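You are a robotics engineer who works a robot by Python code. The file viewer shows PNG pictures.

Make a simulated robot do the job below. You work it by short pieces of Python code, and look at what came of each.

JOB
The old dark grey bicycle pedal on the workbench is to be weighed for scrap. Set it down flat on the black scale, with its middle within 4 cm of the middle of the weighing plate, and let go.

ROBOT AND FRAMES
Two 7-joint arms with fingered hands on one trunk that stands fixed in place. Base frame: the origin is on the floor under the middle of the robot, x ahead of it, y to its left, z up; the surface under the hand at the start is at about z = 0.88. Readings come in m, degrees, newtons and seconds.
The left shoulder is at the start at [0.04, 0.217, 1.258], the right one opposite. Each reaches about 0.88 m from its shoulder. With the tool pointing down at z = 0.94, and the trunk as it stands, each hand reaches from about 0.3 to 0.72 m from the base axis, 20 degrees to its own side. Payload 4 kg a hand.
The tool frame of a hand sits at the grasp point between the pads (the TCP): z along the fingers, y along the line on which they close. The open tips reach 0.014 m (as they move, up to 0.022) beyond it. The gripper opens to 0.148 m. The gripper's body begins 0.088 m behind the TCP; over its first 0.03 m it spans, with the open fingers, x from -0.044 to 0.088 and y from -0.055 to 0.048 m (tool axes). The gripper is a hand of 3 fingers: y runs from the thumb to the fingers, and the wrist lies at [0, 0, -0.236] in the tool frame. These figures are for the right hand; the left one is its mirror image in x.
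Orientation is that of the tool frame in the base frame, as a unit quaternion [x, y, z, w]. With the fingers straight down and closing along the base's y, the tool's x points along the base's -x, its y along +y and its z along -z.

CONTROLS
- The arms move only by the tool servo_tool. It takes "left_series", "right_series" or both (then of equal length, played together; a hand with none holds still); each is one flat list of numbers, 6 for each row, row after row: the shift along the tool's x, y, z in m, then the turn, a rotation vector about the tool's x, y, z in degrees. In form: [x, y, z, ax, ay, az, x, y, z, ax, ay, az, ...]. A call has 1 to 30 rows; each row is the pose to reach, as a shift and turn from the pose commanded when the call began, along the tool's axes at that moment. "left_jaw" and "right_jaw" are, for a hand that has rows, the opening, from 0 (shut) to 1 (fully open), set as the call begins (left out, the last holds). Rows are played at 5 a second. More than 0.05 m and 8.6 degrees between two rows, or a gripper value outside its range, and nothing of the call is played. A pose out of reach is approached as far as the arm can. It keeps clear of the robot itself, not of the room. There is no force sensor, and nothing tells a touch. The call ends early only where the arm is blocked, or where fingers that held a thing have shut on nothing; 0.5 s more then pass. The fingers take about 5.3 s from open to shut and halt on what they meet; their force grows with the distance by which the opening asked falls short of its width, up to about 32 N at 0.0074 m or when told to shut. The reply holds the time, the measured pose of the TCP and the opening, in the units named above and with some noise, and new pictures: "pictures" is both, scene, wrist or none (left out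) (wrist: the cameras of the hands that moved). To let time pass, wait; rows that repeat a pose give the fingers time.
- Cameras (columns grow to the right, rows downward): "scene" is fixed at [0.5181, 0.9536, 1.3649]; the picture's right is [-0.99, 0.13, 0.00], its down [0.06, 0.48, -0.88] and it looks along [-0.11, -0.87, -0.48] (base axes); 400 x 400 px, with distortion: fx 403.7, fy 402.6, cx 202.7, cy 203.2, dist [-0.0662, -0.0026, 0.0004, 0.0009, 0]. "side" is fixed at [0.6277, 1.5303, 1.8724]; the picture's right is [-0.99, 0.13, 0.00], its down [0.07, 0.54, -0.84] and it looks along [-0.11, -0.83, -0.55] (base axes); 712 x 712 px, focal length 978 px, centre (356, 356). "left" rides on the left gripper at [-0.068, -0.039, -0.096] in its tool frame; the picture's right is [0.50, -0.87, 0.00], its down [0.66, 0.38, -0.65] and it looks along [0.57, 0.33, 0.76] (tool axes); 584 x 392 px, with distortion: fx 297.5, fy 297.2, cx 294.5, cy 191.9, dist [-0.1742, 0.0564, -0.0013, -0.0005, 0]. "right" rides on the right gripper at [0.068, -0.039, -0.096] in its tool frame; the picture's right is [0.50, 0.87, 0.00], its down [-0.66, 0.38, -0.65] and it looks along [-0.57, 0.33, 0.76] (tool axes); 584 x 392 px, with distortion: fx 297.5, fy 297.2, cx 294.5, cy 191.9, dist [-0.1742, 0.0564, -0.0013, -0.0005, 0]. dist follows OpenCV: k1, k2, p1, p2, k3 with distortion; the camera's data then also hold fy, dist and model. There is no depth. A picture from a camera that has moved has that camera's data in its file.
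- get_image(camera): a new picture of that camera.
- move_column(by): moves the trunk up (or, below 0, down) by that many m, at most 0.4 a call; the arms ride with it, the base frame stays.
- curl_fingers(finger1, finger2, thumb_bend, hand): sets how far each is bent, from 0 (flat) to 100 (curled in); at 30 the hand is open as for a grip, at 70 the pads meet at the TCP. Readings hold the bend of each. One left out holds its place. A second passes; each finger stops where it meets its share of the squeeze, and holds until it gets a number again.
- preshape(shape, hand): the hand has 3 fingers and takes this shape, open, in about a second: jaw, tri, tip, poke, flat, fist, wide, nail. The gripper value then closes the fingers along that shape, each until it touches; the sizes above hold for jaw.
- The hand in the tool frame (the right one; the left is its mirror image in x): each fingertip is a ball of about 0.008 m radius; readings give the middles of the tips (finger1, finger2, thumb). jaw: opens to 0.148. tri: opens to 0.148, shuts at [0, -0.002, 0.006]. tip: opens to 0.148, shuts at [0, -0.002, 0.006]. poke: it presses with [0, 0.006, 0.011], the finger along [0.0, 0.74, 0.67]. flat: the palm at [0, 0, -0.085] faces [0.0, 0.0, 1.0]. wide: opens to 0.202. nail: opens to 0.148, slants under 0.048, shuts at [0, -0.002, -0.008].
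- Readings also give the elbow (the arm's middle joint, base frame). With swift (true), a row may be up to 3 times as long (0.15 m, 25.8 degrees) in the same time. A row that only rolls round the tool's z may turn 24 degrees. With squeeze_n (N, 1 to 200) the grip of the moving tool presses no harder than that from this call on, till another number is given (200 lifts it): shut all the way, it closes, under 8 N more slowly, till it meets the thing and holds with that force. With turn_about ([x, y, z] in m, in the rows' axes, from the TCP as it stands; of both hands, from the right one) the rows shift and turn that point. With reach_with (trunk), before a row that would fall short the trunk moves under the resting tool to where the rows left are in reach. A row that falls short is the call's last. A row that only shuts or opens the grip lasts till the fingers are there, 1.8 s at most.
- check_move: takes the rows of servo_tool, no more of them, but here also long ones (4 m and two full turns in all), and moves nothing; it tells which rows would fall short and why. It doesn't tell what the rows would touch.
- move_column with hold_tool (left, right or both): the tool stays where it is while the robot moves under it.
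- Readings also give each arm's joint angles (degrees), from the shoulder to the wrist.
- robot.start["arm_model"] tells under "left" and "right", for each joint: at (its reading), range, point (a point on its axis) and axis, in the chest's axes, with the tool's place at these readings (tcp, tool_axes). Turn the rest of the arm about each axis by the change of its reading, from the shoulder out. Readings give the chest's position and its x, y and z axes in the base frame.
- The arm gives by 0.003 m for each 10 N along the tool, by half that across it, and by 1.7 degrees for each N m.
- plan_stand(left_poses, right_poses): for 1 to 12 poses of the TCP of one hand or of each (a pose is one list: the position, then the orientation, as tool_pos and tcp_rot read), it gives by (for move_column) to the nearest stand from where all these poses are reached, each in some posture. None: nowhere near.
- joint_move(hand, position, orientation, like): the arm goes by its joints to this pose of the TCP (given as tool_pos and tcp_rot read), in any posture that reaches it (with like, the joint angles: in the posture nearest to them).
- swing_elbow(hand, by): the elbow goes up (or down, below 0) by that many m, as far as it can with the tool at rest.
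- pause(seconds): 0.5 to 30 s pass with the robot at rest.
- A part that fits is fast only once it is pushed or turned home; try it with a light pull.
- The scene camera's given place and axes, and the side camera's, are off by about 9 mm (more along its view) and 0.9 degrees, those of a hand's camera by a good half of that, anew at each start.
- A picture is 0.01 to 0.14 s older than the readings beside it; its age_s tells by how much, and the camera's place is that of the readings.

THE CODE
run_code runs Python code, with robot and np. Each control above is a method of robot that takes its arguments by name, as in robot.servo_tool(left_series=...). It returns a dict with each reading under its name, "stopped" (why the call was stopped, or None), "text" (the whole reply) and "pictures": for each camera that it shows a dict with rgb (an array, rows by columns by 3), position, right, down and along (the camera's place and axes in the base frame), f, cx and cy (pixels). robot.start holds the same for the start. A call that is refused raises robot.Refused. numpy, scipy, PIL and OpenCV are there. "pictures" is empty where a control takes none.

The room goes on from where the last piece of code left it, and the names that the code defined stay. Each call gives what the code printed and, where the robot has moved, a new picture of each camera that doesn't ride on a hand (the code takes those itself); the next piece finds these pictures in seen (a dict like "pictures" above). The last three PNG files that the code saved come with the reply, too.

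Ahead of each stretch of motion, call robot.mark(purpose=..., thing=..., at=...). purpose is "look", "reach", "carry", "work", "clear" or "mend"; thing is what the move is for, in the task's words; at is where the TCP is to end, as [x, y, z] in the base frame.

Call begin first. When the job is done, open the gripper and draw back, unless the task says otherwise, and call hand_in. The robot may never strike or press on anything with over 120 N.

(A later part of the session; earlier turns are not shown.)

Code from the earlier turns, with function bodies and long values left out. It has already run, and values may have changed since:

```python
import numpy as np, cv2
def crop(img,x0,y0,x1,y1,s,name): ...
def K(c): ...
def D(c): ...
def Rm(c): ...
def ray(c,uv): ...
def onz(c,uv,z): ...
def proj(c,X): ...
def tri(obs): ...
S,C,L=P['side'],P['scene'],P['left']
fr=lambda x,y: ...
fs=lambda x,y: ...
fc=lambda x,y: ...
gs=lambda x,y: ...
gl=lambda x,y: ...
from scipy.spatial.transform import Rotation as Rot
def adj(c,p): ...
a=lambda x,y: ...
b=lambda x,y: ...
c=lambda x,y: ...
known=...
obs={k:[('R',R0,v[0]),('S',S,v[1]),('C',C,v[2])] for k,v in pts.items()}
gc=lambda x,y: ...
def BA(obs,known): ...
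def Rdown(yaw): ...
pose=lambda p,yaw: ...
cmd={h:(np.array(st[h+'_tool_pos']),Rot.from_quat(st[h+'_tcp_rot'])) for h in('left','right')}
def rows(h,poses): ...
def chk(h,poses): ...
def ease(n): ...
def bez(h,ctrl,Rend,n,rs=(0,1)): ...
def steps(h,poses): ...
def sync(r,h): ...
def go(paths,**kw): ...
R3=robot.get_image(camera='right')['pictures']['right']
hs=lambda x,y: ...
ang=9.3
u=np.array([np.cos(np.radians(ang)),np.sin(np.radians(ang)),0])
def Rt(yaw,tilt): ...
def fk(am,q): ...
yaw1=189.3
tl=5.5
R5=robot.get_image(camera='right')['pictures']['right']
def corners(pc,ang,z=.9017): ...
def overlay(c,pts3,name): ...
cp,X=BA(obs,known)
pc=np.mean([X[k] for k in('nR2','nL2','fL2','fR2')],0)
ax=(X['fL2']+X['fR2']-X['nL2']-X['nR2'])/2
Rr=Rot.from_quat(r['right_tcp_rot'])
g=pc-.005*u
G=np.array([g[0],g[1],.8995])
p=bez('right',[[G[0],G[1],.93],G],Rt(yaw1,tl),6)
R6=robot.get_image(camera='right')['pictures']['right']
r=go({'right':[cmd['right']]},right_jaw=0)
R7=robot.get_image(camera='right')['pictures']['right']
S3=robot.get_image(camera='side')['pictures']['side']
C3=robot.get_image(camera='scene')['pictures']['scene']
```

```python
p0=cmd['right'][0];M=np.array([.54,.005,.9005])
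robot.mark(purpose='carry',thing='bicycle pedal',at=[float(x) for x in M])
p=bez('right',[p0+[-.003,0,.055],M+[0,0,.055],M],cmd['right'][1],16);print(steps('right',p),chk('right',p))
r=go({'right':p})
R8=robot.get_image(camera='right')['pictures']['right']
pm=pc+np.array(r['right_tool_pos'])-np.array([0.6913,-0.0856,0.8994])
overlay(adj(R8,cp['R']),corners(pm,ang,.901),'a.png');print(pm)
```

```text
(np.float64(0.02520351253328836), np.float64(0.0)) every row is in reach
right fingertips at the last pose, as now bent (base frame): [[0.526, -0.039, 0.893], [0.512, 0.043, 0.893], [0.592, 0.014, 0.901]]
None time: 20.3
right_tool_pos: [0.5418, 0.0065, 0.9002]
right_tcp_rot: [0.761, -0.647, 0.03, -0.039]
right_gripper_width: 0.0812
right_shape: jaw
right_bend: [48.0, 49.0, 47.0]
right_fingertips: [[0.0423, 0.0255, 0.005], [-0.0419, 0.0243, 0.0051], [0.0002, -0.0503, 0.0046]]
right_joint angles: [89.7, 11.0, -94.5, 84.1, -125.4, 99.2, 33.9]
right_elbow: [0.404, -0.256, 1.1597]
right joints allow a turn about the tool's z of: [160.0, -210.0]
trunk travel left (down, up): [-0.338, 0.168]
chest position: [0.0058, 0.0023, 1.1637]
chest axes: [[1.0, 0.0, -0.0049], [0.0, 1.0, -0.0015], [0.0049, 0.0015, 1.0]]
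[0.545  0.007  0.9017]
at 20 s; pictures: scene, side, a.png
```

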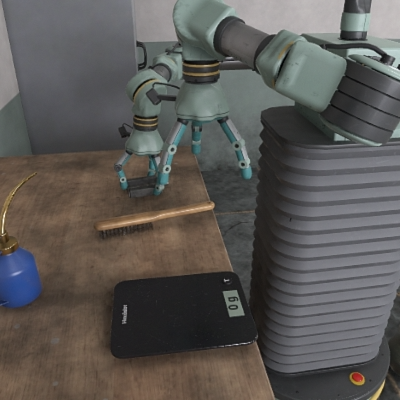

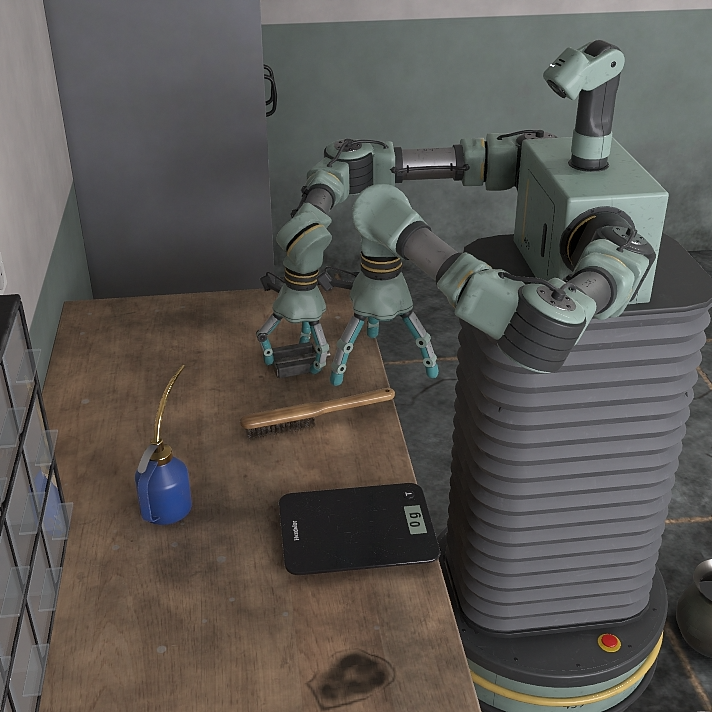

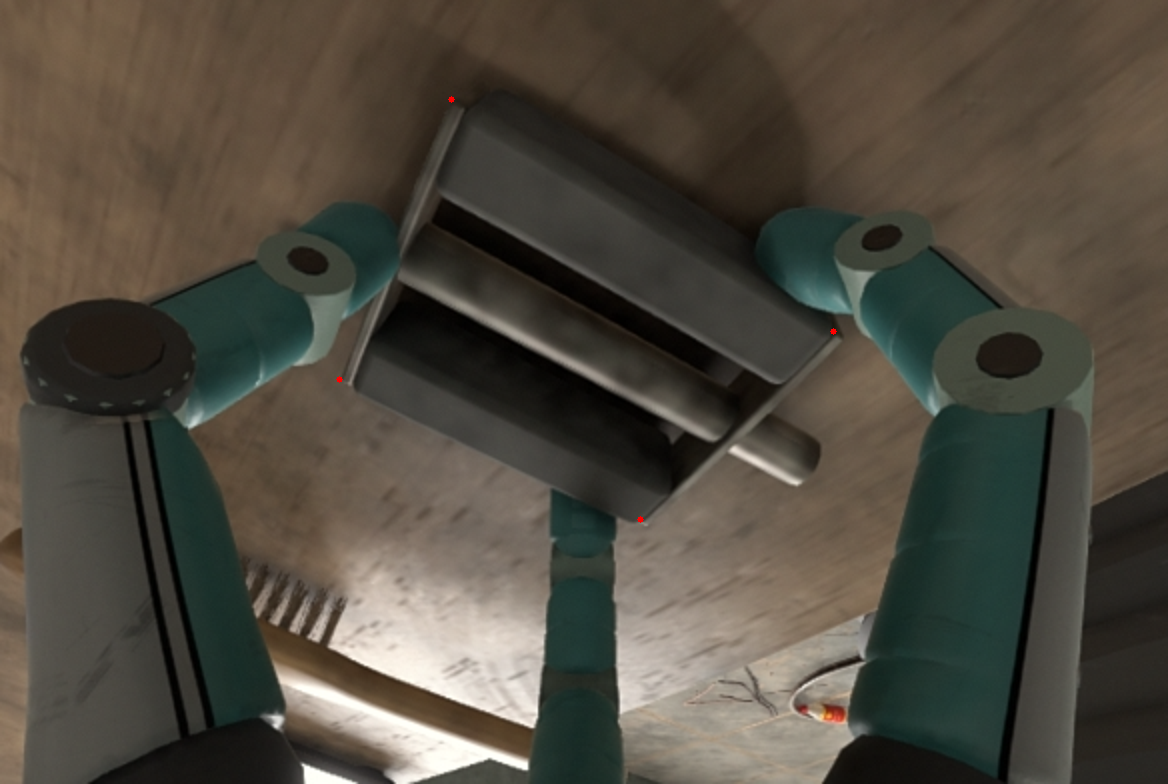

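```python
E=np.array([.50,-.26,1.04])
robot.mark(purpose='clear',thing='bicycle pedal',at=[float(x) for x in E])
r=go({'right':[cmd['right']]},right_jaw=.74)
p0=cmd['right'][0]
p=bez('right',[p0+[-.003,0,.09],p0+[-.01,-.06,.14],E],Rdown(yaw1-15),14);print(steps('right',p),chk('right',p))
r=go({'right':p})
R9=robot.get_image(camera='right')['pictures']['right']
pm=np.array([.544,.007,.901])
overlay(adj(R9,cp['R']),corners(pm,ang,.901),'a.png')
sync(r,'left')
pl=bez('left',[[.544,.007,1.06],[.544,.007,.96]],Rdown(yaw1),20);print(steps('left',pl),chk('left',pl))
```

```text
None time: 21.7
right_tool_pos: [0.5433, 0.0062, 0.9012]
right_tcp_rot: [0.761, -0.647, 0.03, -0.039]
right_gripper_width: 0.1084
right_shape: jaw
right_bend: [40.0, 40.0, 41.0]
right_fingertips: [[0.0537, 0.0307, 0.0055], [-0.0551, 0.031, 0.0061], [0.0001, -0.0618, 0.0045]]
right_joint angles: [89.8, 11.0, -94.5, 84.1, -125.4, 99.2, 33.9]
right_elbow: [0.4016, -0.2576, 1.1604]
right joints allow a turn about the tool's z of: [160.0, -210.0]
trunk travel left (down, up): [-0.338, 0.168]
chest position: [0.0056, 0.0023, 1.1637]
chest axes: [[1.0, 0.0, -0.0047], [0.0, 1.0, -0.0014], [0.0047, 0.0014, 1.0]]
(np.float64(0.04114730461971074), np.float64(1.776955407015346)) every row is in reach
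right fingertips at the last pose, as now bent (base frame): [[0.464, -0.31, 1.031], [0.475, -0.202, 1.032], [0.562, -0.266, 1.033]]
None time: 25.6
right_tool_pos: [0.5004, -0.2587, 1.037]
right_tcp_rot: [-0.672, 0.741, 0.001, 0.006]
right_gripper_width: 0.1088
right_shape: jaw
right_bend: [40.0, 40.0, 41.0]
right_fingertips: [[0.0537, 0.0307, 0.0055], [-0.0551, 0.031, 0.0061], [0.0001, -0.0618, 0.0045]]
right_joint angles: [107.1, 46.6, -95.3, 98.8, -116.3, 116.1, 19.0]
right_elbow: [0.302, -0.4626, 1.2426]
right joints allow a turn about the tool's z of: [180.0, -190.0]
trunk travel left (down, up): [-0.338, 0.168]
chest position: [0.0052, 0.0004, 1.1667]
chest axes: [[1.0, 0.0, -0.0043], [0.0, 1.0, -0.0002], [0.0043, 0.0002, 1.0]]
(np.float64(0.03190923033077534), np.float64(7.7759418200994705)) every row is in reach
left fingertips at the last pose, as now bent (base frame): [[0.491, 0.071, 0.955], [0.515, -0.07, 0.955], [0.624, 0.021, 0.955]]
at 26 s; pictures: scene, side, a.png
```

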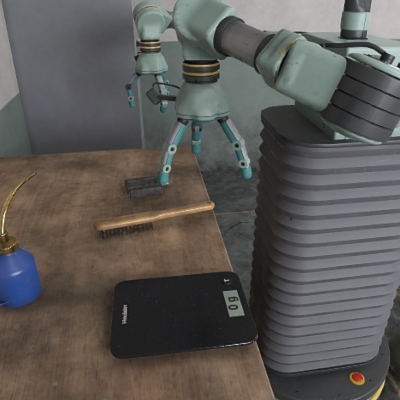

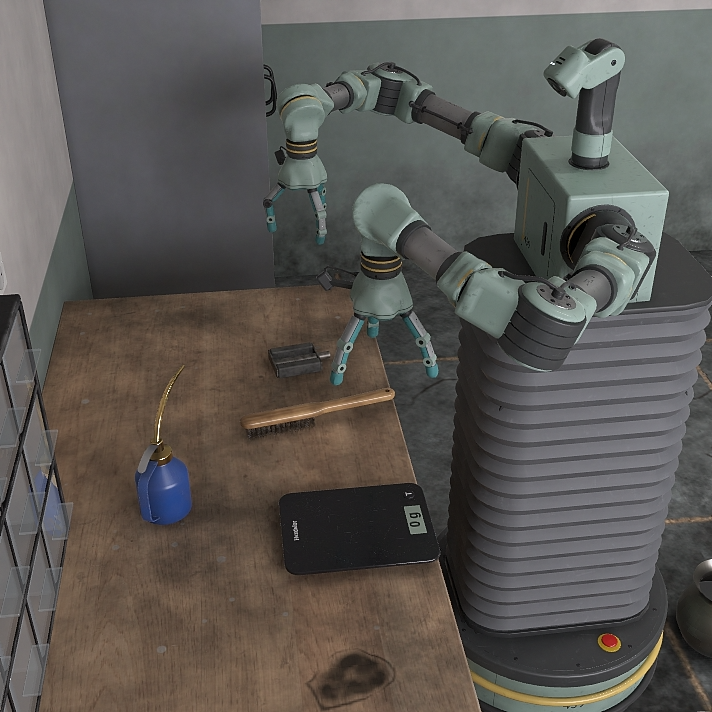

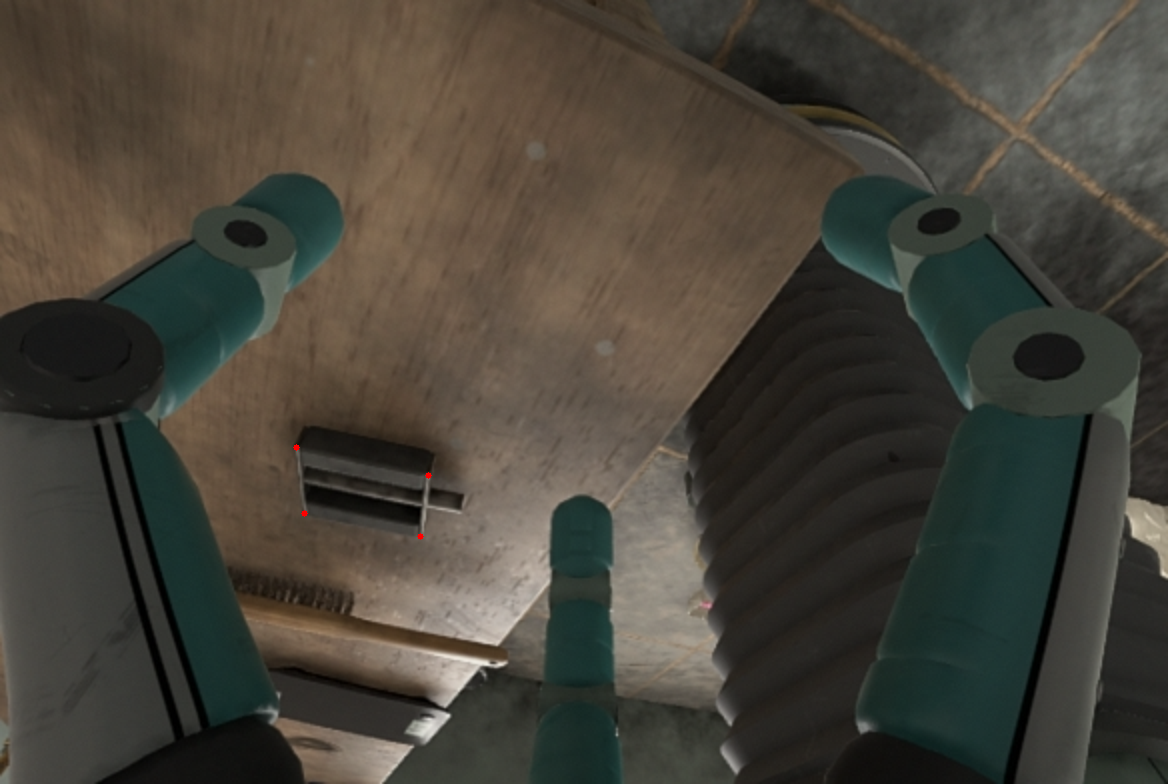

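```python
robot.mark(purpose='reach',thing='bicycle pedal',at=[.544,.007,.898])
r=go({'left':pl},left_jaw=.8)
L1=robot.get_image(camera='left')['pictures']['left']
overlay(adj(L1,cp['L']),corners(pm,ang,.901),'a.png')
R9=robot.get_image(camera='right')['pictures']['right']
tl_=np.array(r['left_tool_pos'])+Rot.from_quat(r['left_tcp_rot']).apply(np.array(r['left_fingertips']))
overlay(adj(R9,cp['R']),np.r_[corners(pm,ang,.901),tl_],'b.png')
```

```text
None time: 30.6
left_tool_pos: [0.5445, 0.0073, 0.9593]
left_tcp_rot: [0.762, -0.647, 0.001, 0.0]
left_gripper_width: 0.1154
left_shape: jaw
left_bend: [38.0, 38.0, 39.0]
left_fingertips: [[-0.0582, 0.0332, 0.0065], [0.058, 0.0327, 0.0065], [-0.0001, -0.0668, 0.0065]]
left_joint angles: [86.5, 9.8, -77.5, 78.1, -140.4, 125.4, 32.7]
left_elbow: [0.4036, 0.2461, 1.1515]
left joints allow a turn about the tool's z of: [210.0, -150.0]
trunk travel left (down, up): [-0.338, 0.168]
chest position: [0.0067, -0.002, 1.1657]
chest axes: [[1.0, 0.0, -0.005], [0.0, 1.0, 0.0012], [0.005, -0.0012, 1.0]]
at 31 s; pictures: scene, side, a.png, b.png
```

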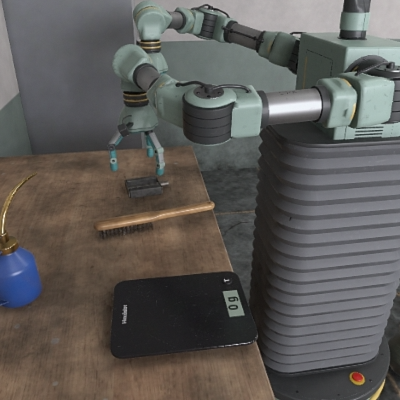

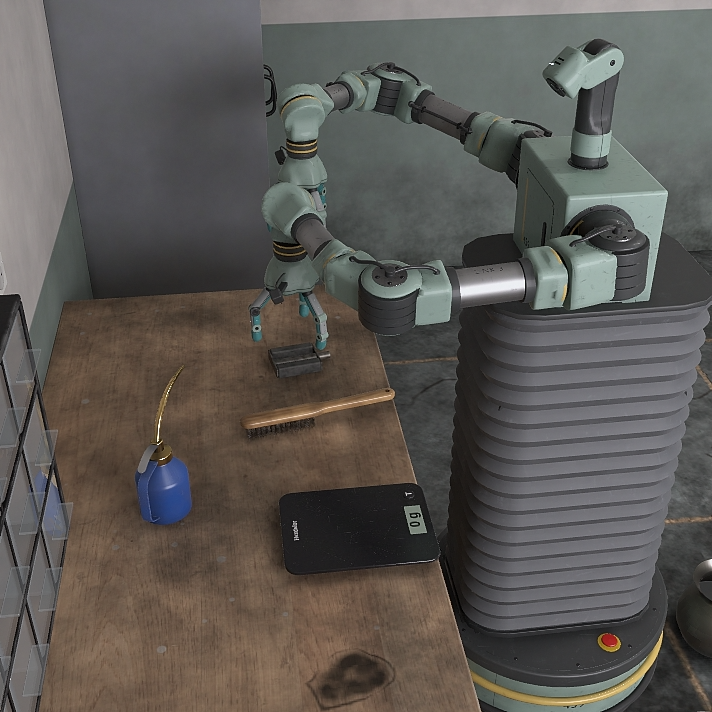

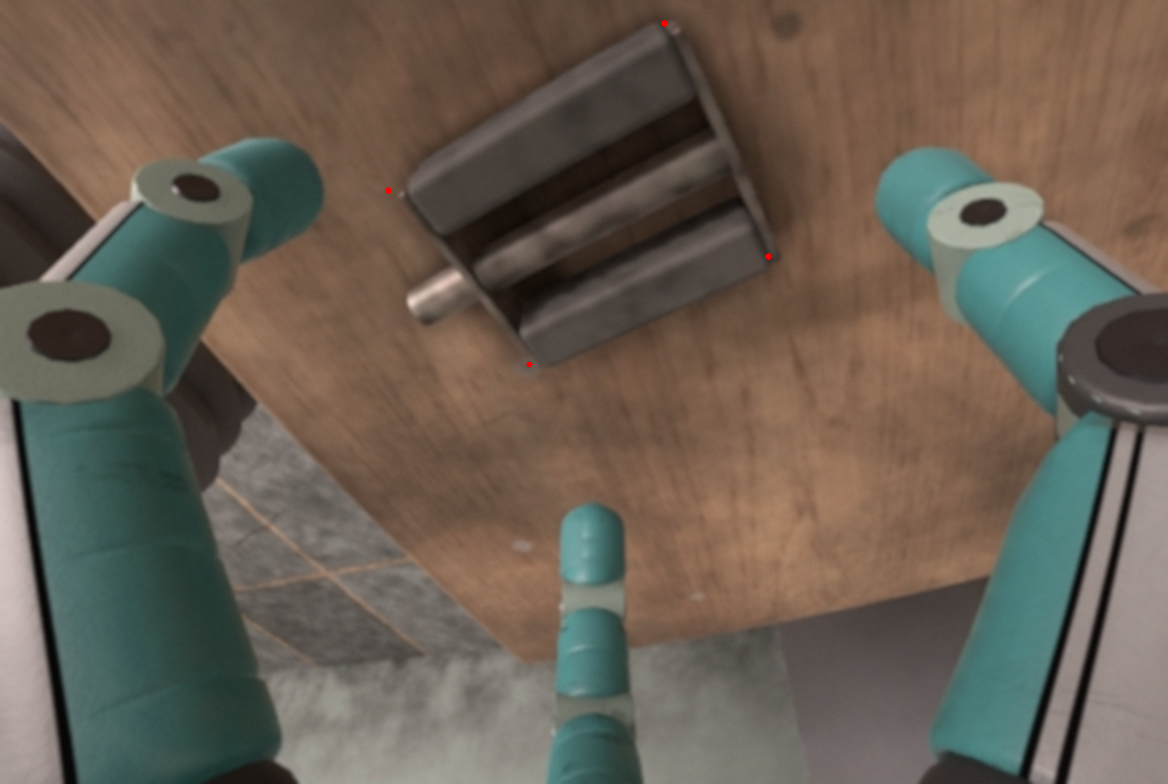

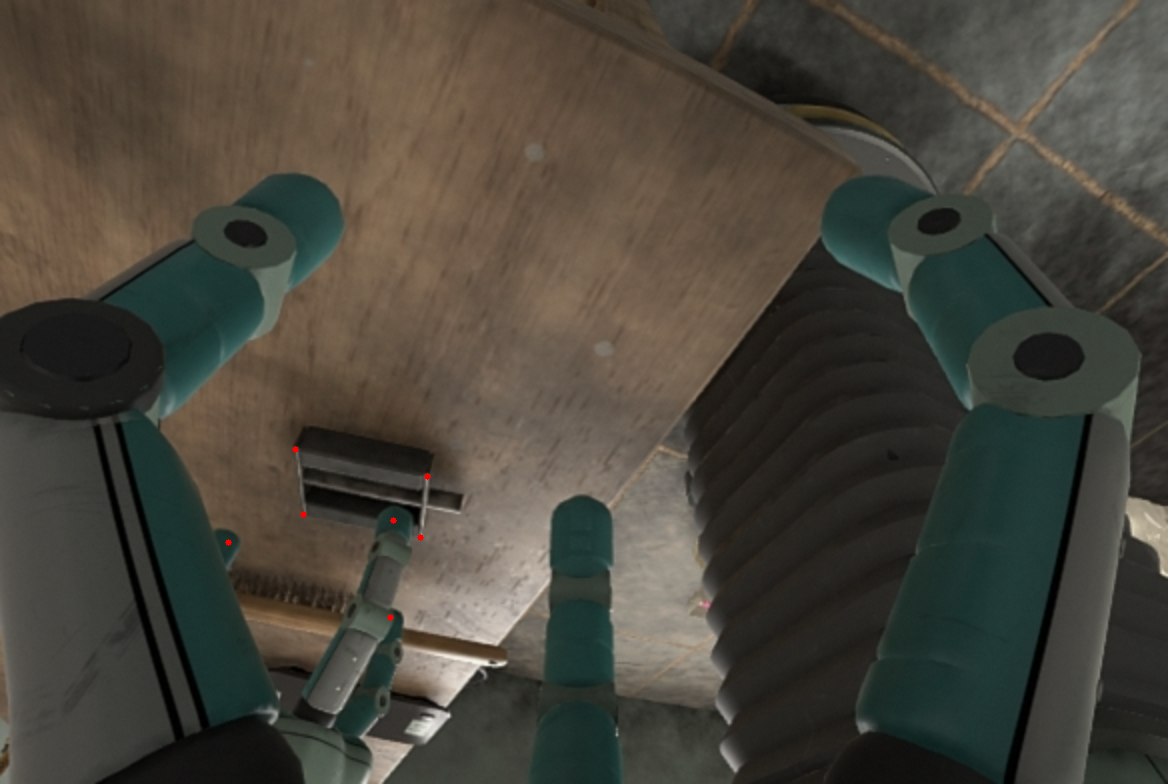

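```python
G2=np.array([.543,.006,.899])
p=bez('left',[G2],Rdown(yaw1),6)
r=go({'left':p},left_jaw=.72)
L2_=robot.get_image(camera='left')['pictures']['left']
overlay(adj(L2_,cp['L']),corners(pm,ang,.901),'a.png')
```

```text
None time: 32.2
left_tool_pos: [0.5426, 0.0077, 0.8994]
left_tcp_rot: [0.762, -0.647, 0.0, 0.0]
left_gripper_width: 0.1031
left_shape: jaw
left_bend: [41.0, 41.0, 43.0]
left_fingertips: [[-0.0523, 0.0309, 0.0063], [0.0525, 0.0304, 0.0063], [-0.0003, -0.0611, 0.0064]]
left_joint angles: [80.2, 9.9, -78.7, 78.3, -142.6, 119.8, 35.3]
left_elbow: [0.4007, 0.2507, 1.1093]
left joints allow a turn about the tool's z of: [220.0, -150.0]
trunk travel left (down, up): [-0.338, 0.168]
chest position: [0.0067, -0.002, 1.1657]
chest axes: [[1.0, 0.0, -0.0051], [0.0, 1.0, 0.0012], [0.0051, -0.0012, 1.0]]
at 32 s; pictures: scene, side, a.png
```

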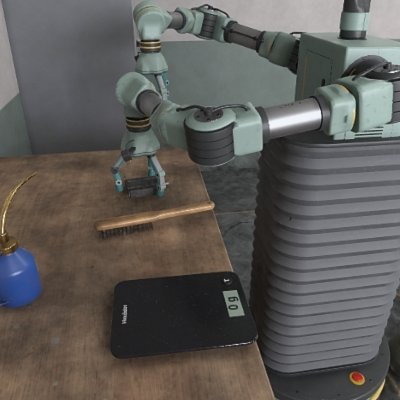

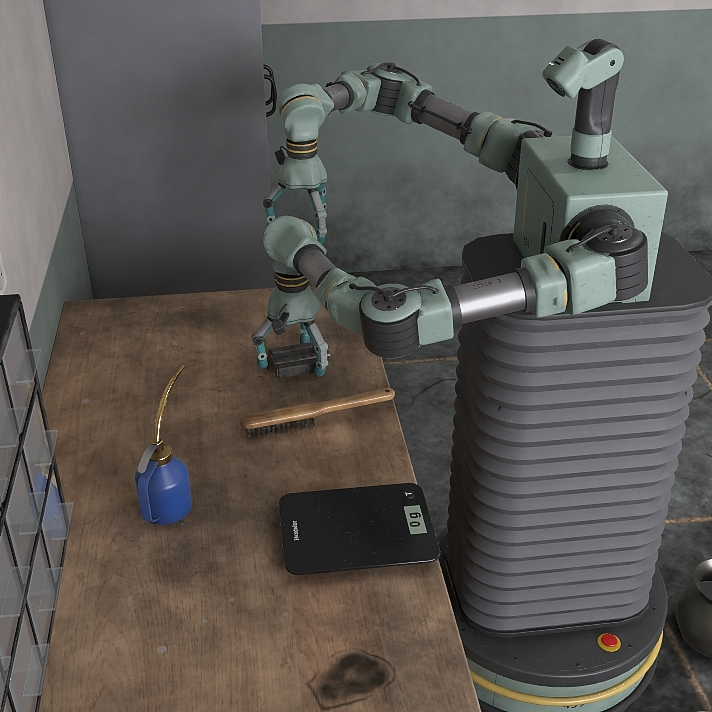

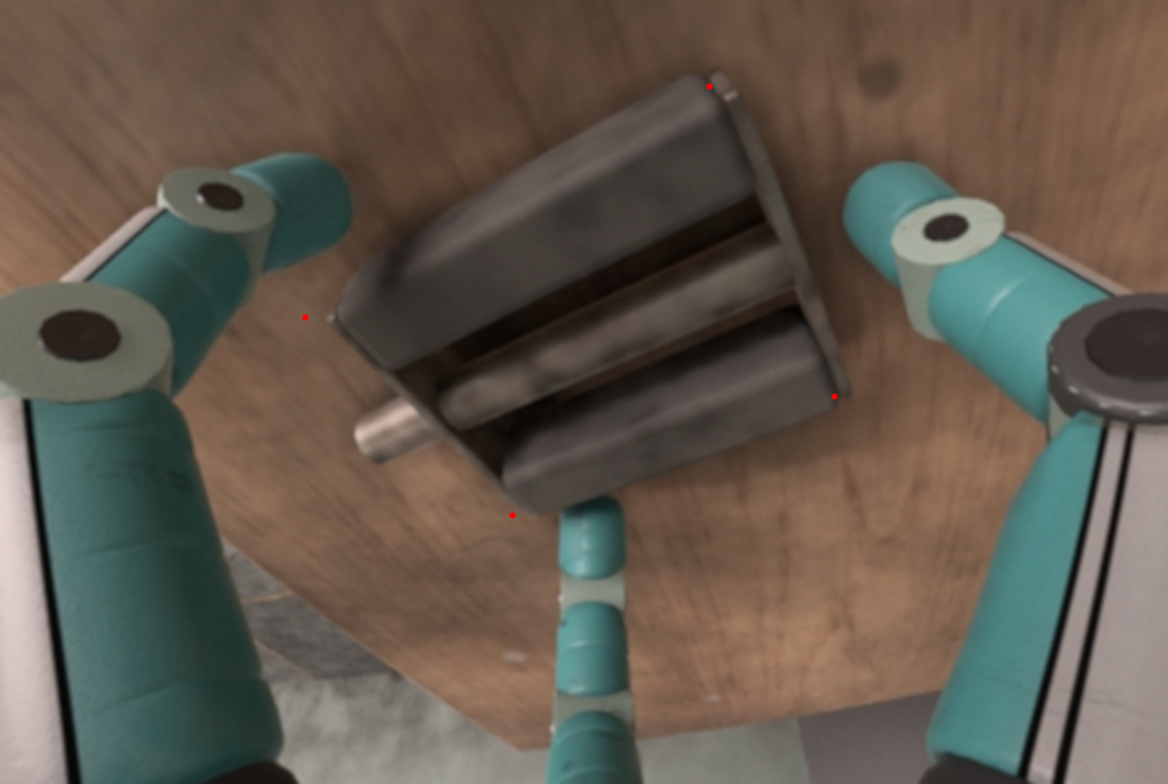

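```python
r=go({'left':[cmd['left']]},left_jaw=0)
rg=r
L3=robot.get_image(camera='left')['pictures']['left']
overlay(adj(L3,cp['L']),corners(pm,ang,.901),'a.png')
```

```text
None time: 33.9
left_tool_pos: [0.5438, 0.0062, 0.9]
left_tcp_rot: [0.762, -0.647, 0.003, -0.001]
left_gripper_width: 0.0813
left_shape: jaw
left_bend: [49.0, 48.0, 46.0]
left_fingertips: [[-0.0412, 0.0216, 0.0052], [0.0417, 0.0242, 0.0049], [0.0, -0.0511, 0.0051]]
left_joint angles: [80.2, 10.0, -78.7, 78.6, -142.8, 119.8, 35.5]
left_elbow: [0.4015, 0.2498, 1.1107]
left joints allow a turn about the tool's z of: [220.0, -150.0]
trunk travel left (down, up): [-0.338, 0.168]
chest position: [0.0068, -0.0018, 1.1657]
chest axes: [[1.0, 0.0001, -0.0052], [0.0, 1.0, 0.0011], [0.0052, -0.0011, 1.0]]
at 34 s; pictures: scene, side, a.png
```

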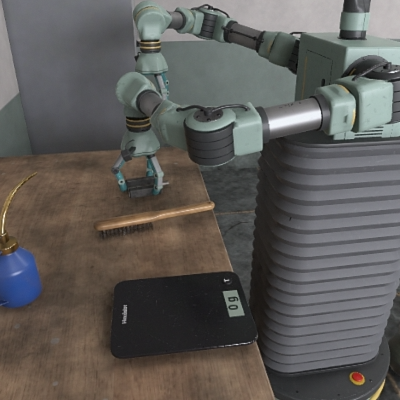

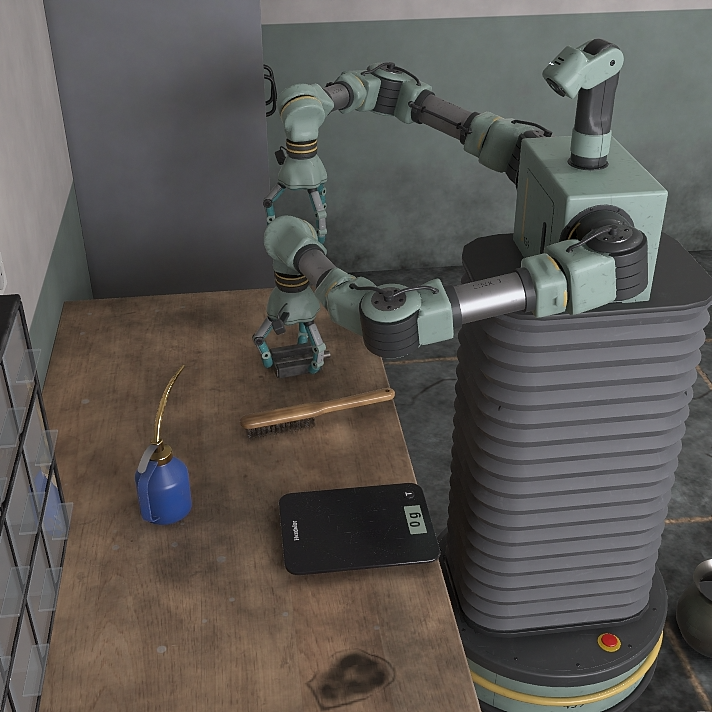

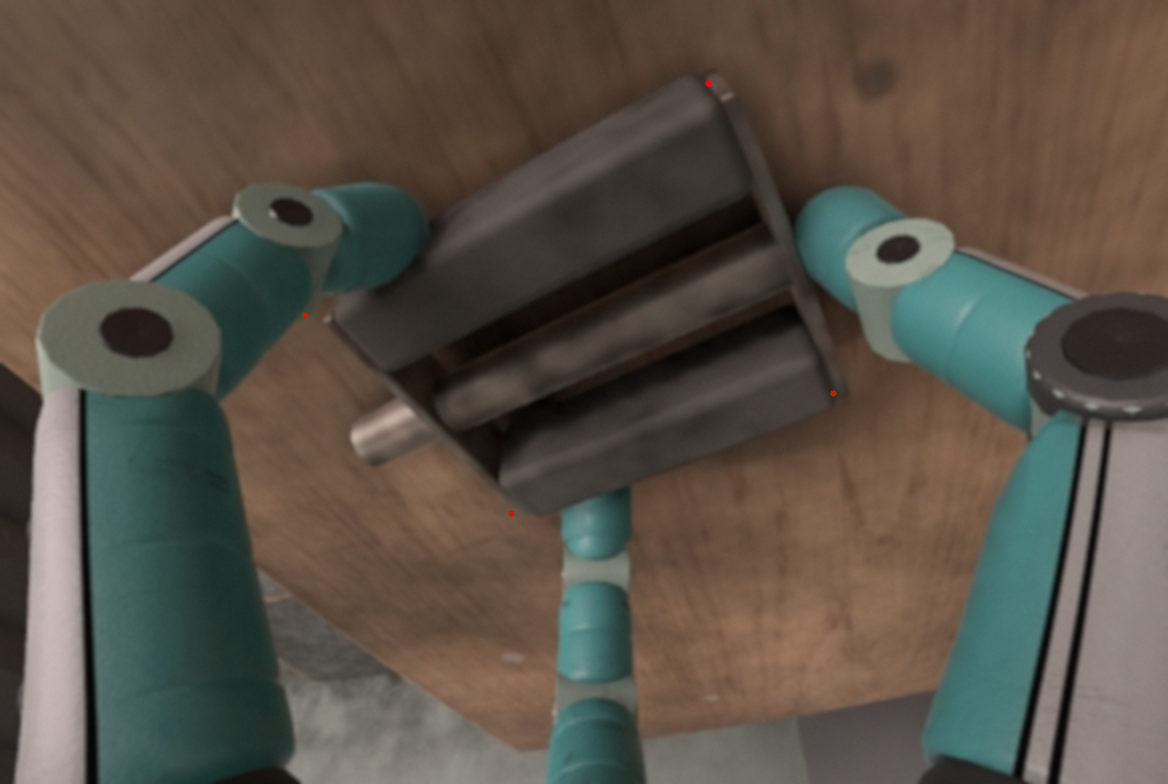

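```python
obs['nL3']=[('L',L1,gl(400,194)),('L',L2_,gl(330,319)),('R',R9,gl(421,537))]
obs['nR3']=[('L',L1,gl(538,366)),('L',L2_,gl(531,514)),('R',R9,gl(429,474))]
obs['fR3']=[('L',L1,gl(777,257)),('L',L2_,gl(850,395)),('R',R9,gl(296,447))]
obs['fL3']=[('L',L1,gl(679,29)),('L',L2_,gl(735,90)),('R',R9,gl(304,513))]
obs['spot2']=obs['spot2']+[('L',L1,gl(521,546)),('L',L2_,gl(513,657)),('R',R9,gl(603,349))]
obs['spot3']=[('L',L1,gl(697,596)),('L',L2_,gl(712,698)),('R',R9,gl(534,153))]
cp,X=BA(obs,known)
S2,C2=adj(S,cp['S']),adj(C,cp['C'])
z=np.mean([X[k][2] for k in('d1','d2','d3','d4','H')])
sc=np.array([onz(S2,gs(*p),z) for p in [(62,122),(780,60),(890,445),(100,522)]]);print(sc,sc.mean(0))
```

```text
cost 30.623931729508207 200
S [ 0.0018 -0.0053  0.0018] [-0.4374 -0.0201 -0.247 ]
C [0.0005 0.0022 0.0032] [ 0.3124 -0.316  -0.6687]
L [-0.0031  0.0037  0.0051] [ 0.1166 -0.8357 -0.0561]
R [ 0.0029  0.0006 -0.0024] [-0.094   0.2404  0.2939]
nearR [ 0.6309 -0.2223  0.9008] [0.0008 0.0008 0.0013]
nearL [ 0.6138 -0.1533  0.9006] [0.0007 0.0007 0.0012]
farL [ 0.6953 -0.1345  0.9014] [0.0007 0.0008 0.0013]
farR [ 0.7119 -0.2037  0.9004] [0.0007 0.0009 0.0015]
tip [ 0.5986 -0.1938  0.8928] [0.0008 0.0008 0.0013]
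T [0.4028 0.4154 0.9008] [0.0009 0.001  0.0013]
d1 [0.4153 0.4393 0.8991] [0.0009 0.001  0.0013]
d2 [0.3909 0.4393 0.8984] [0.0009 0.001  0.0013]
d3 [0.391  0.4988 0.8974] [0.0009 0.0011 0.0013]
d4 [0.4153 0.4984 0.8974] [0.0009 0.0011 0.0013]
H [0.5791 0.4873 0.8967] [0.001  0.0012 0.0014]
hole [0.3955 0.1658 0.9194] [0.0012 0.0017 0.0024]
spot [ 0.6196 -0.2404  0.8813] [0.0009 0.0008 0.0017]
spot2 [ 0.4461 -0.1564  0.8813] [0.0006 0.0008 0.001 ]
nR2 [ 0.6592 -0.1276  0.9004] [0.0008 0.0009 0.0011]
nL2 [ 0.6477 -0.057   0.9006] [0.0008 0.001  0.0011]
fL2 [ 0.7295 -0.0441  0.9017] [0.0007 0.0011 0.0015]
fR2 [ 0.7421 -0.1138  0.9008] [0.0007 0.0009 0.0017]
tp2 [ 0.6285 -0.0958  0.8914] [0.0008 0.0009 0.0012]
nL3 [0.4975 0.0334 0.9008] [0.0009 0.001  0.0012]
nR3 [ 0.5092 -0.0368  0.9005] [0.0007 0.001  0.0011]
fR3 [ 0.5915 -0.0228  0.9012] [0.0008 0.001  0.0011]
fL3 [0.5801 0.047  0.9002] [0.0008 0.0011 0.0014]
spot3 [ 0.5191 -0.2416  0.8819] [0.0007 0.0009 0.0012]
[[0.5999 0.3854 0.8978]
 [0.3788 0.3862 0.8978]
 [0.3791 0.5535 0.8978]
 [0.6    0.5535 0.8978]] [0.4895 0.4696 0.8978]
at 34 s; pictures: none, as the robot has not moved
```

```python
p0=cmd['left'][0];T=np.array([.503,.470,.9165])
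robot.mark(purpose='carry',thing='bicycle pedal',at=[float(x) for x in T])
p=bez('left',[p0+[0,0,.11],(p0+T)/2+[0,0,.12],T+[0,0,.09],T],Rdown(yaw1),26);print(steps('left',p),chk('left',p))
print(np.array([a_[0] for a_ in p])[6:16])
r=go({'left':p})
L4=robot.get_image(camera='left')['pictures']['left']
overlay(adj(L4,cp['L']),np.array([X[k] for k in('d1','d2','d3','d4','T')]),'a.png')
S3=robot.get_image(camera='side')['pictures']['side'];C3=robot.get_image(camera='scene')['pictures']['scene']
crop(C3['rgb'],100,260,270,370,6,'b.png')
```

```text
(np.float64(0.04193271941130965), np.float64(6.361109362927032e-15)) every row is in reach
left fingertips at the last pose, as now bent (base frame): [[0.473, 0.507, 0.913], [0.485, 0.425, 0.913], [0.552, 0.479, 0.913]]
[[0.54   0.0411 0.9585]
 [0.5382 0.0616 0.9704]
 [0.5359 0.0879 0.9811]
 [0.5332 0.1198 0.99  ]
 [0.53   0.1563 0.9968]
 [0.5266 0.1963 1.0011]
 [0.523  0.238  1.0027]
 [0.5194 0.2797 1.0018]
 [0.516  0.3197 0.9984]
 [0.5128 0.3562 0.9927]]
None time: 39.3
left_tool_pos: [0.5024, 0.4715, 0.9207]
left_tcp_rot: [0.763, -0.646, 0.003, -0.003]
left_gripper_width: 0.0788
left_shape: jaw
left_bend: [49.0, 48.0, 48.0]
left_fingertips: [[-0.0406, 0.0239, 0.0052], [0.0423, 0.0251, 0.0058], [0.0001, -0.0472, 0.005]]
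left_joint angles: [83.8, 64.7, -82.3, 84.1, -129.3, 111.0, -7.5]
left_elbow: [0.2223, 0.5328, 1.1513]
left joints allow a turn about the tool's z of: [170.0, -200.0]
trunk travel left (down, up): [-0.338, 0.168]
chest position: [0.0036, 0.0012, 1.1683]
chest axes: [[1.0, 0.0001, -0.0036], [-0.0001, 1.0, -0.0004], [0.0036, 0.0004, 1.0]]
at 39 s; pictures: scene, side, a.png, b.png
```

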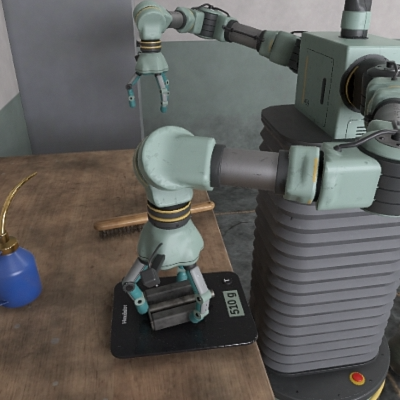

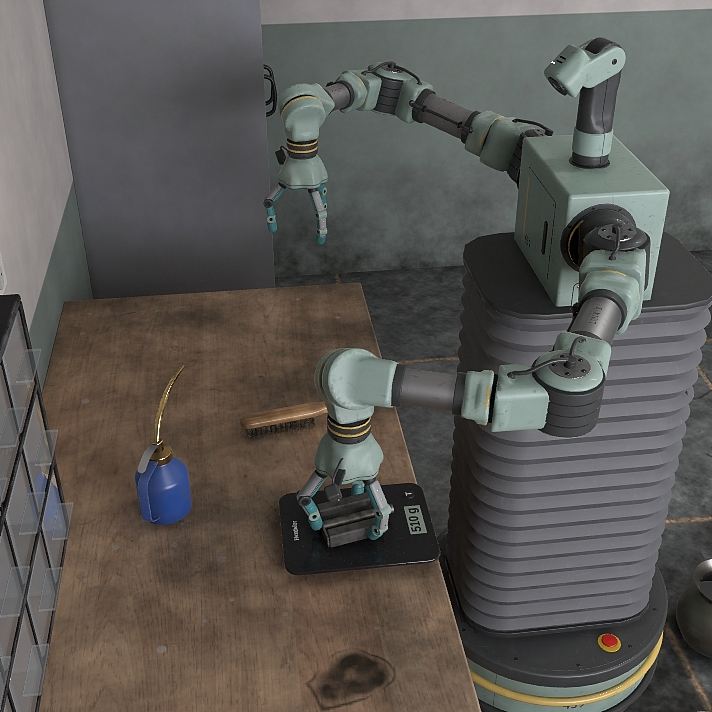

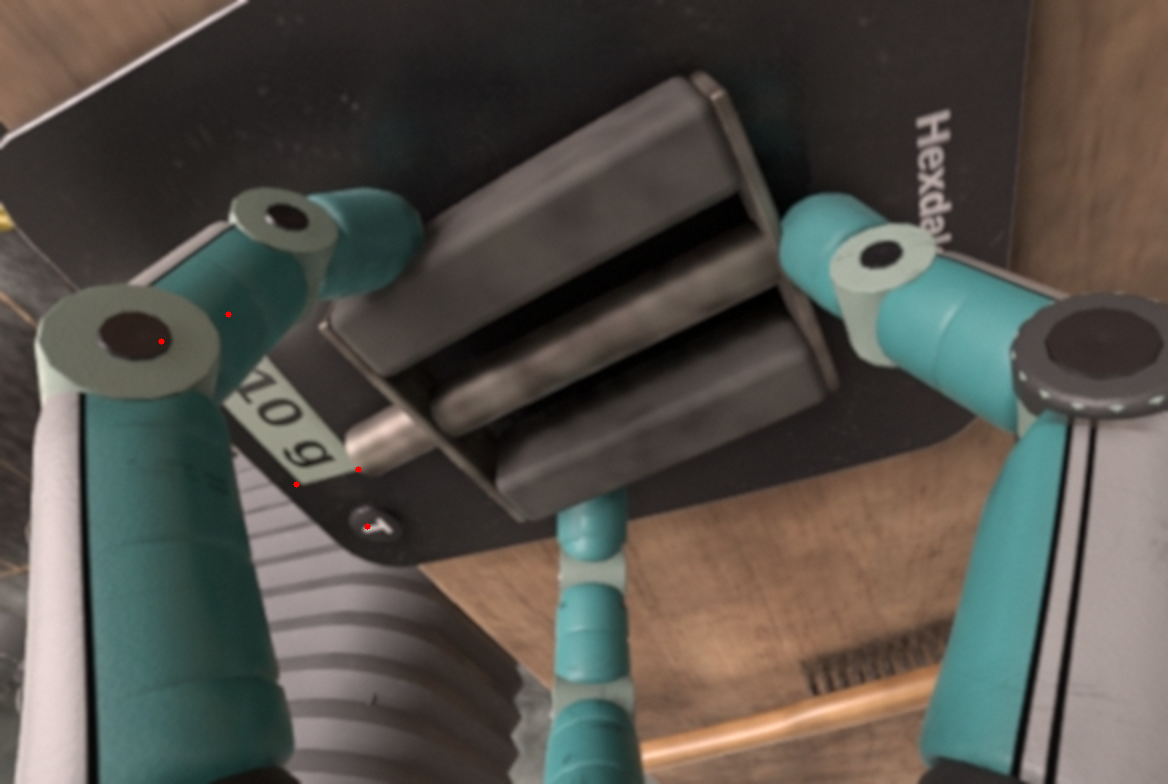

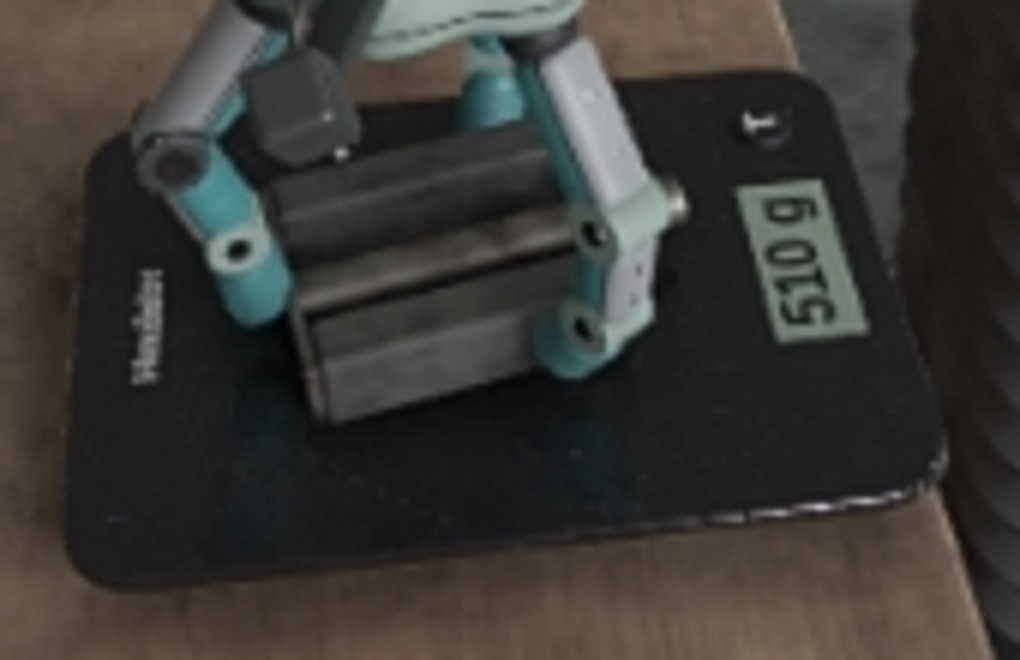

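```python
E=np.array([.48,.42,1.06])
robot.mark(purpose='clear',thing='bicycle pedal',at=[float(x) for x in E])
r=go({'left':[cmd['left']]},left_jaw=.76)
p0=cmd['left'][0]
p=bez('left',[p0+[0,0,.06],p0+[0,0,.11],E],cmd['left'][1],10);print(steps('left',p))
r=go({'left':p},left_jaw=1)
L5=robot.get_image(camera='left')['pictures']['left']
overlay(adj(L5,cp['L']),np.r_[corners([.501,.471],ang,.921),[sc.mean(0)]],'a.png')
S3=robot.get_image(camera='side')['pictures']['side'];C3=robot.get_image(camera='scene')['pictures']['scene']
crop(C3['rgb'],100,260,270,370,6,'b.png')
crop(S3['rgb'],265,470,455,590,5,'c.png')
```

```text
None time: 41.6
left_tool_pos: [0.5009, 0.4713, 0.9182]
left_tcp_rot: [0.762, -0.647, 0.0, -0.001]
left_gripper_width: 0.1069
left_shape: jaw
left_bend: [40.0, 40.0, 42.0]
left_fingertips: [[-0.055, 0.0326, 0.006], [0.0562, 0.031, 0.0055], [0.0003, -0.0647, 0.0049]]
left_joint angles: [83.6, 64.5, -82.5, 84.1, -129.3, 111.0, -7.3]
left_elbow: [0.2246, 0.5352, 1.1533]
left joints allow a turn about the tool's z of: [170.0, -200.0]
trunk travel left (down, up): [-0.338, 0.168]
chest position: [0.0053, 0.0006, 1.1678]
chest axes: [[1.0, 0.0, -0.0044], [0.0, 1.0, -0.0007], [0.0044, 0.0007, 1.0]]
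(np.float64(0.023798757813881057), np.float64(0.0))
None time: 44.1
left_tool_pos: [0.4772, 0.4202, 1.0615]
left_tcp_rot: [0.762, -0.647, 0.0, -0.002]
left_gripper_width: 0.1472
left_shape: jaw
left_bend: [30.0, 30.0, 31.0]
left_fingertips: [[-0.0714, 0.0402, 0.0062], [0.0713, 0.0413, 0.006], [-0.0005, -0.0819, 0.0062]]
left_joint angles: [104.6, 62.7, -86.4, 91.9, -133.0, 134.6, -10.4]
left_elbow: [0.2292, 0.5267, 1.2184]
left joints allow a turn about the tool's z of: [170.0, -200.0]
trunk travel left (down, up): [-0.338, 0.168]
chest position: [0.0052, 0.0005, 1.1678]
chest axes: [[1.0, 0.0, -0.0043], [0.0, 1.0, -0.0006], [0.0043, 0.0006, 1.0]]
at 44 s; pictures: scene, side, a.png, b.png, c.png
```

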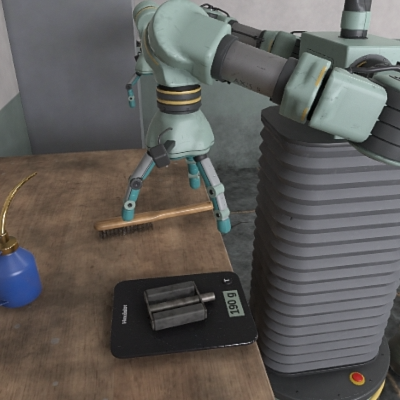

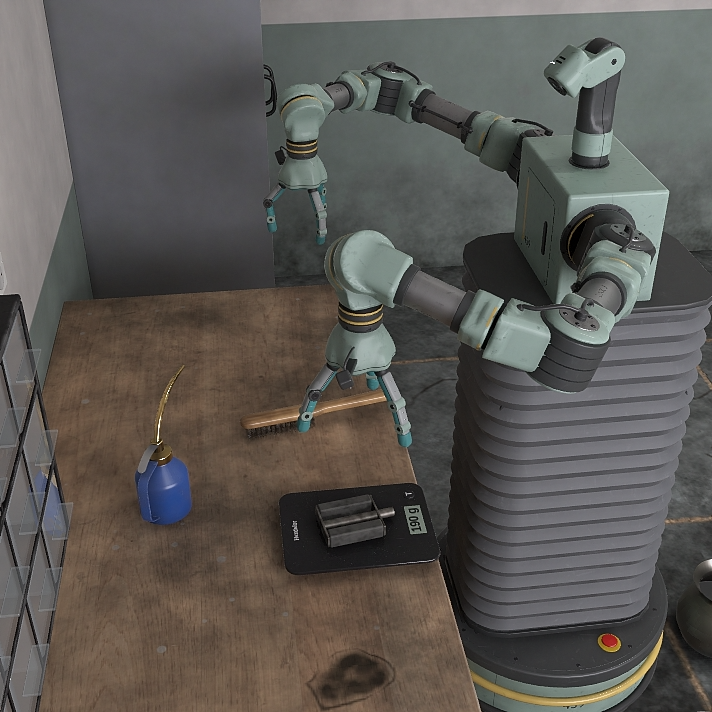

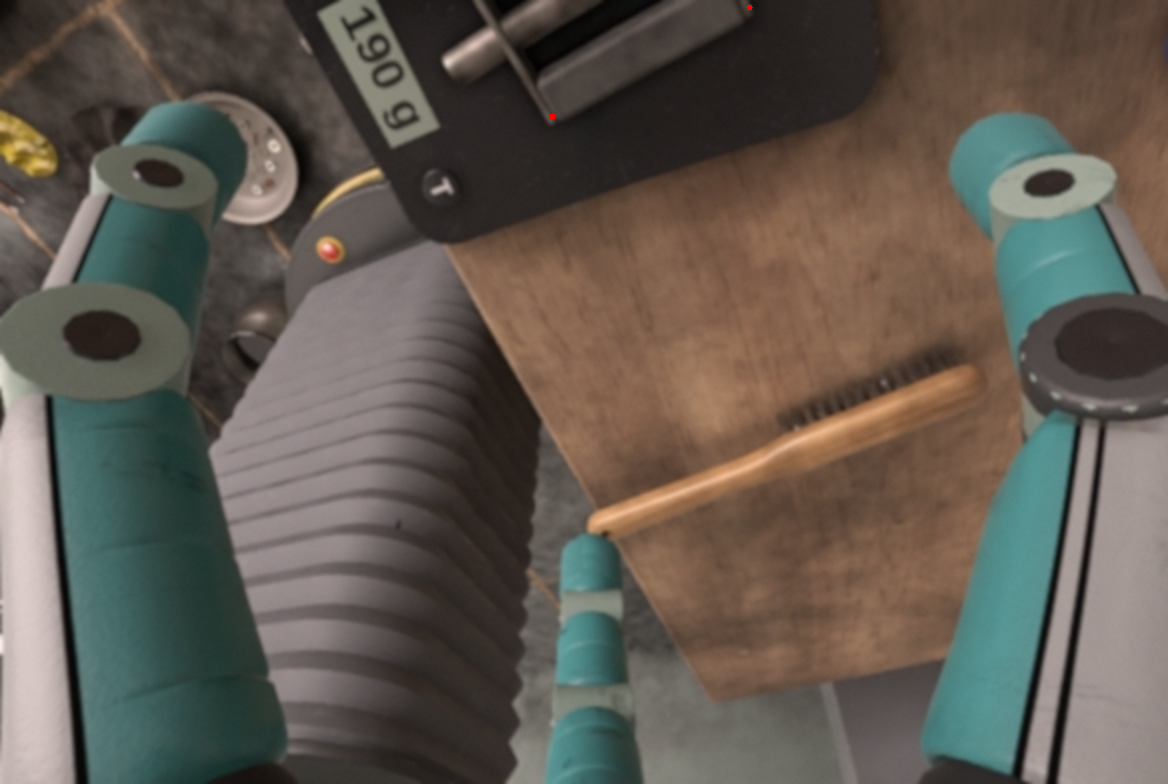

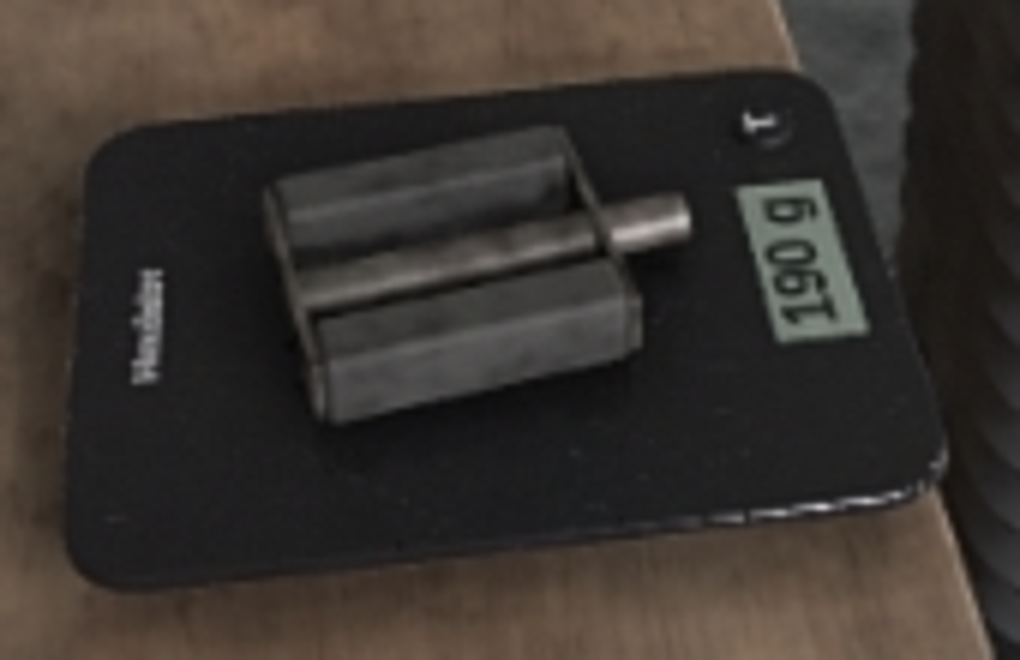

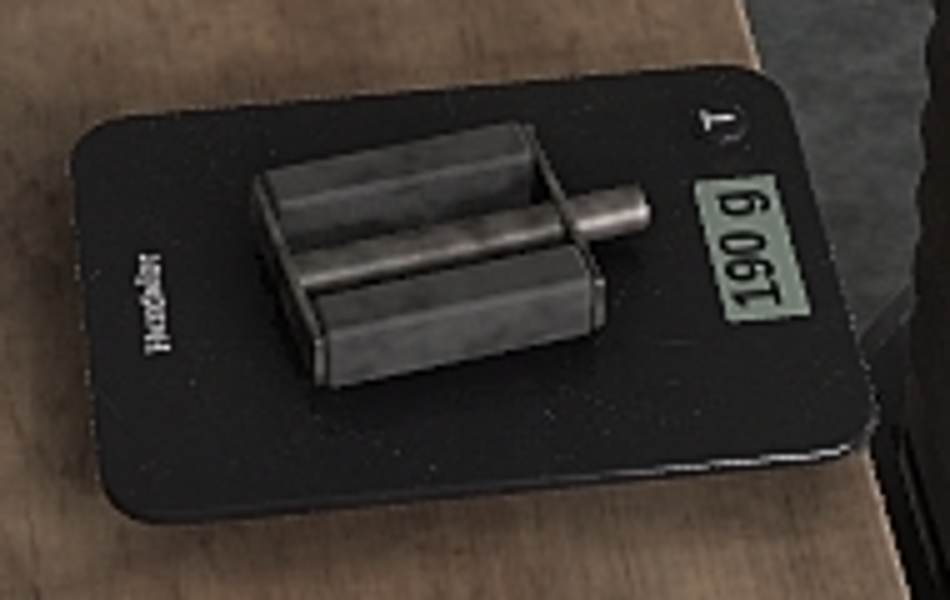

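```python
for cam,f,uvs in((S2,gs,[(251,178),(533,126),(606,279),(314,339)]),(C2,gc,[(263,187),(567,128),(642,295),(308,367)])):
    m=np.mean([onz(cam,f(*q),.918) for q in uvs],0);print(m,np.linalg.norm((m-sc.mean(0))[:2]))
```

```text
[0.4991 0.4699 0.918 ] 0.009585054724968805
[0.4988 0.4695 0.918 ] 0.009330018944826957
at 44 s; pictures: none, as the robot has not moved
```

Request:
hand_in()

```text
Handed in.
```

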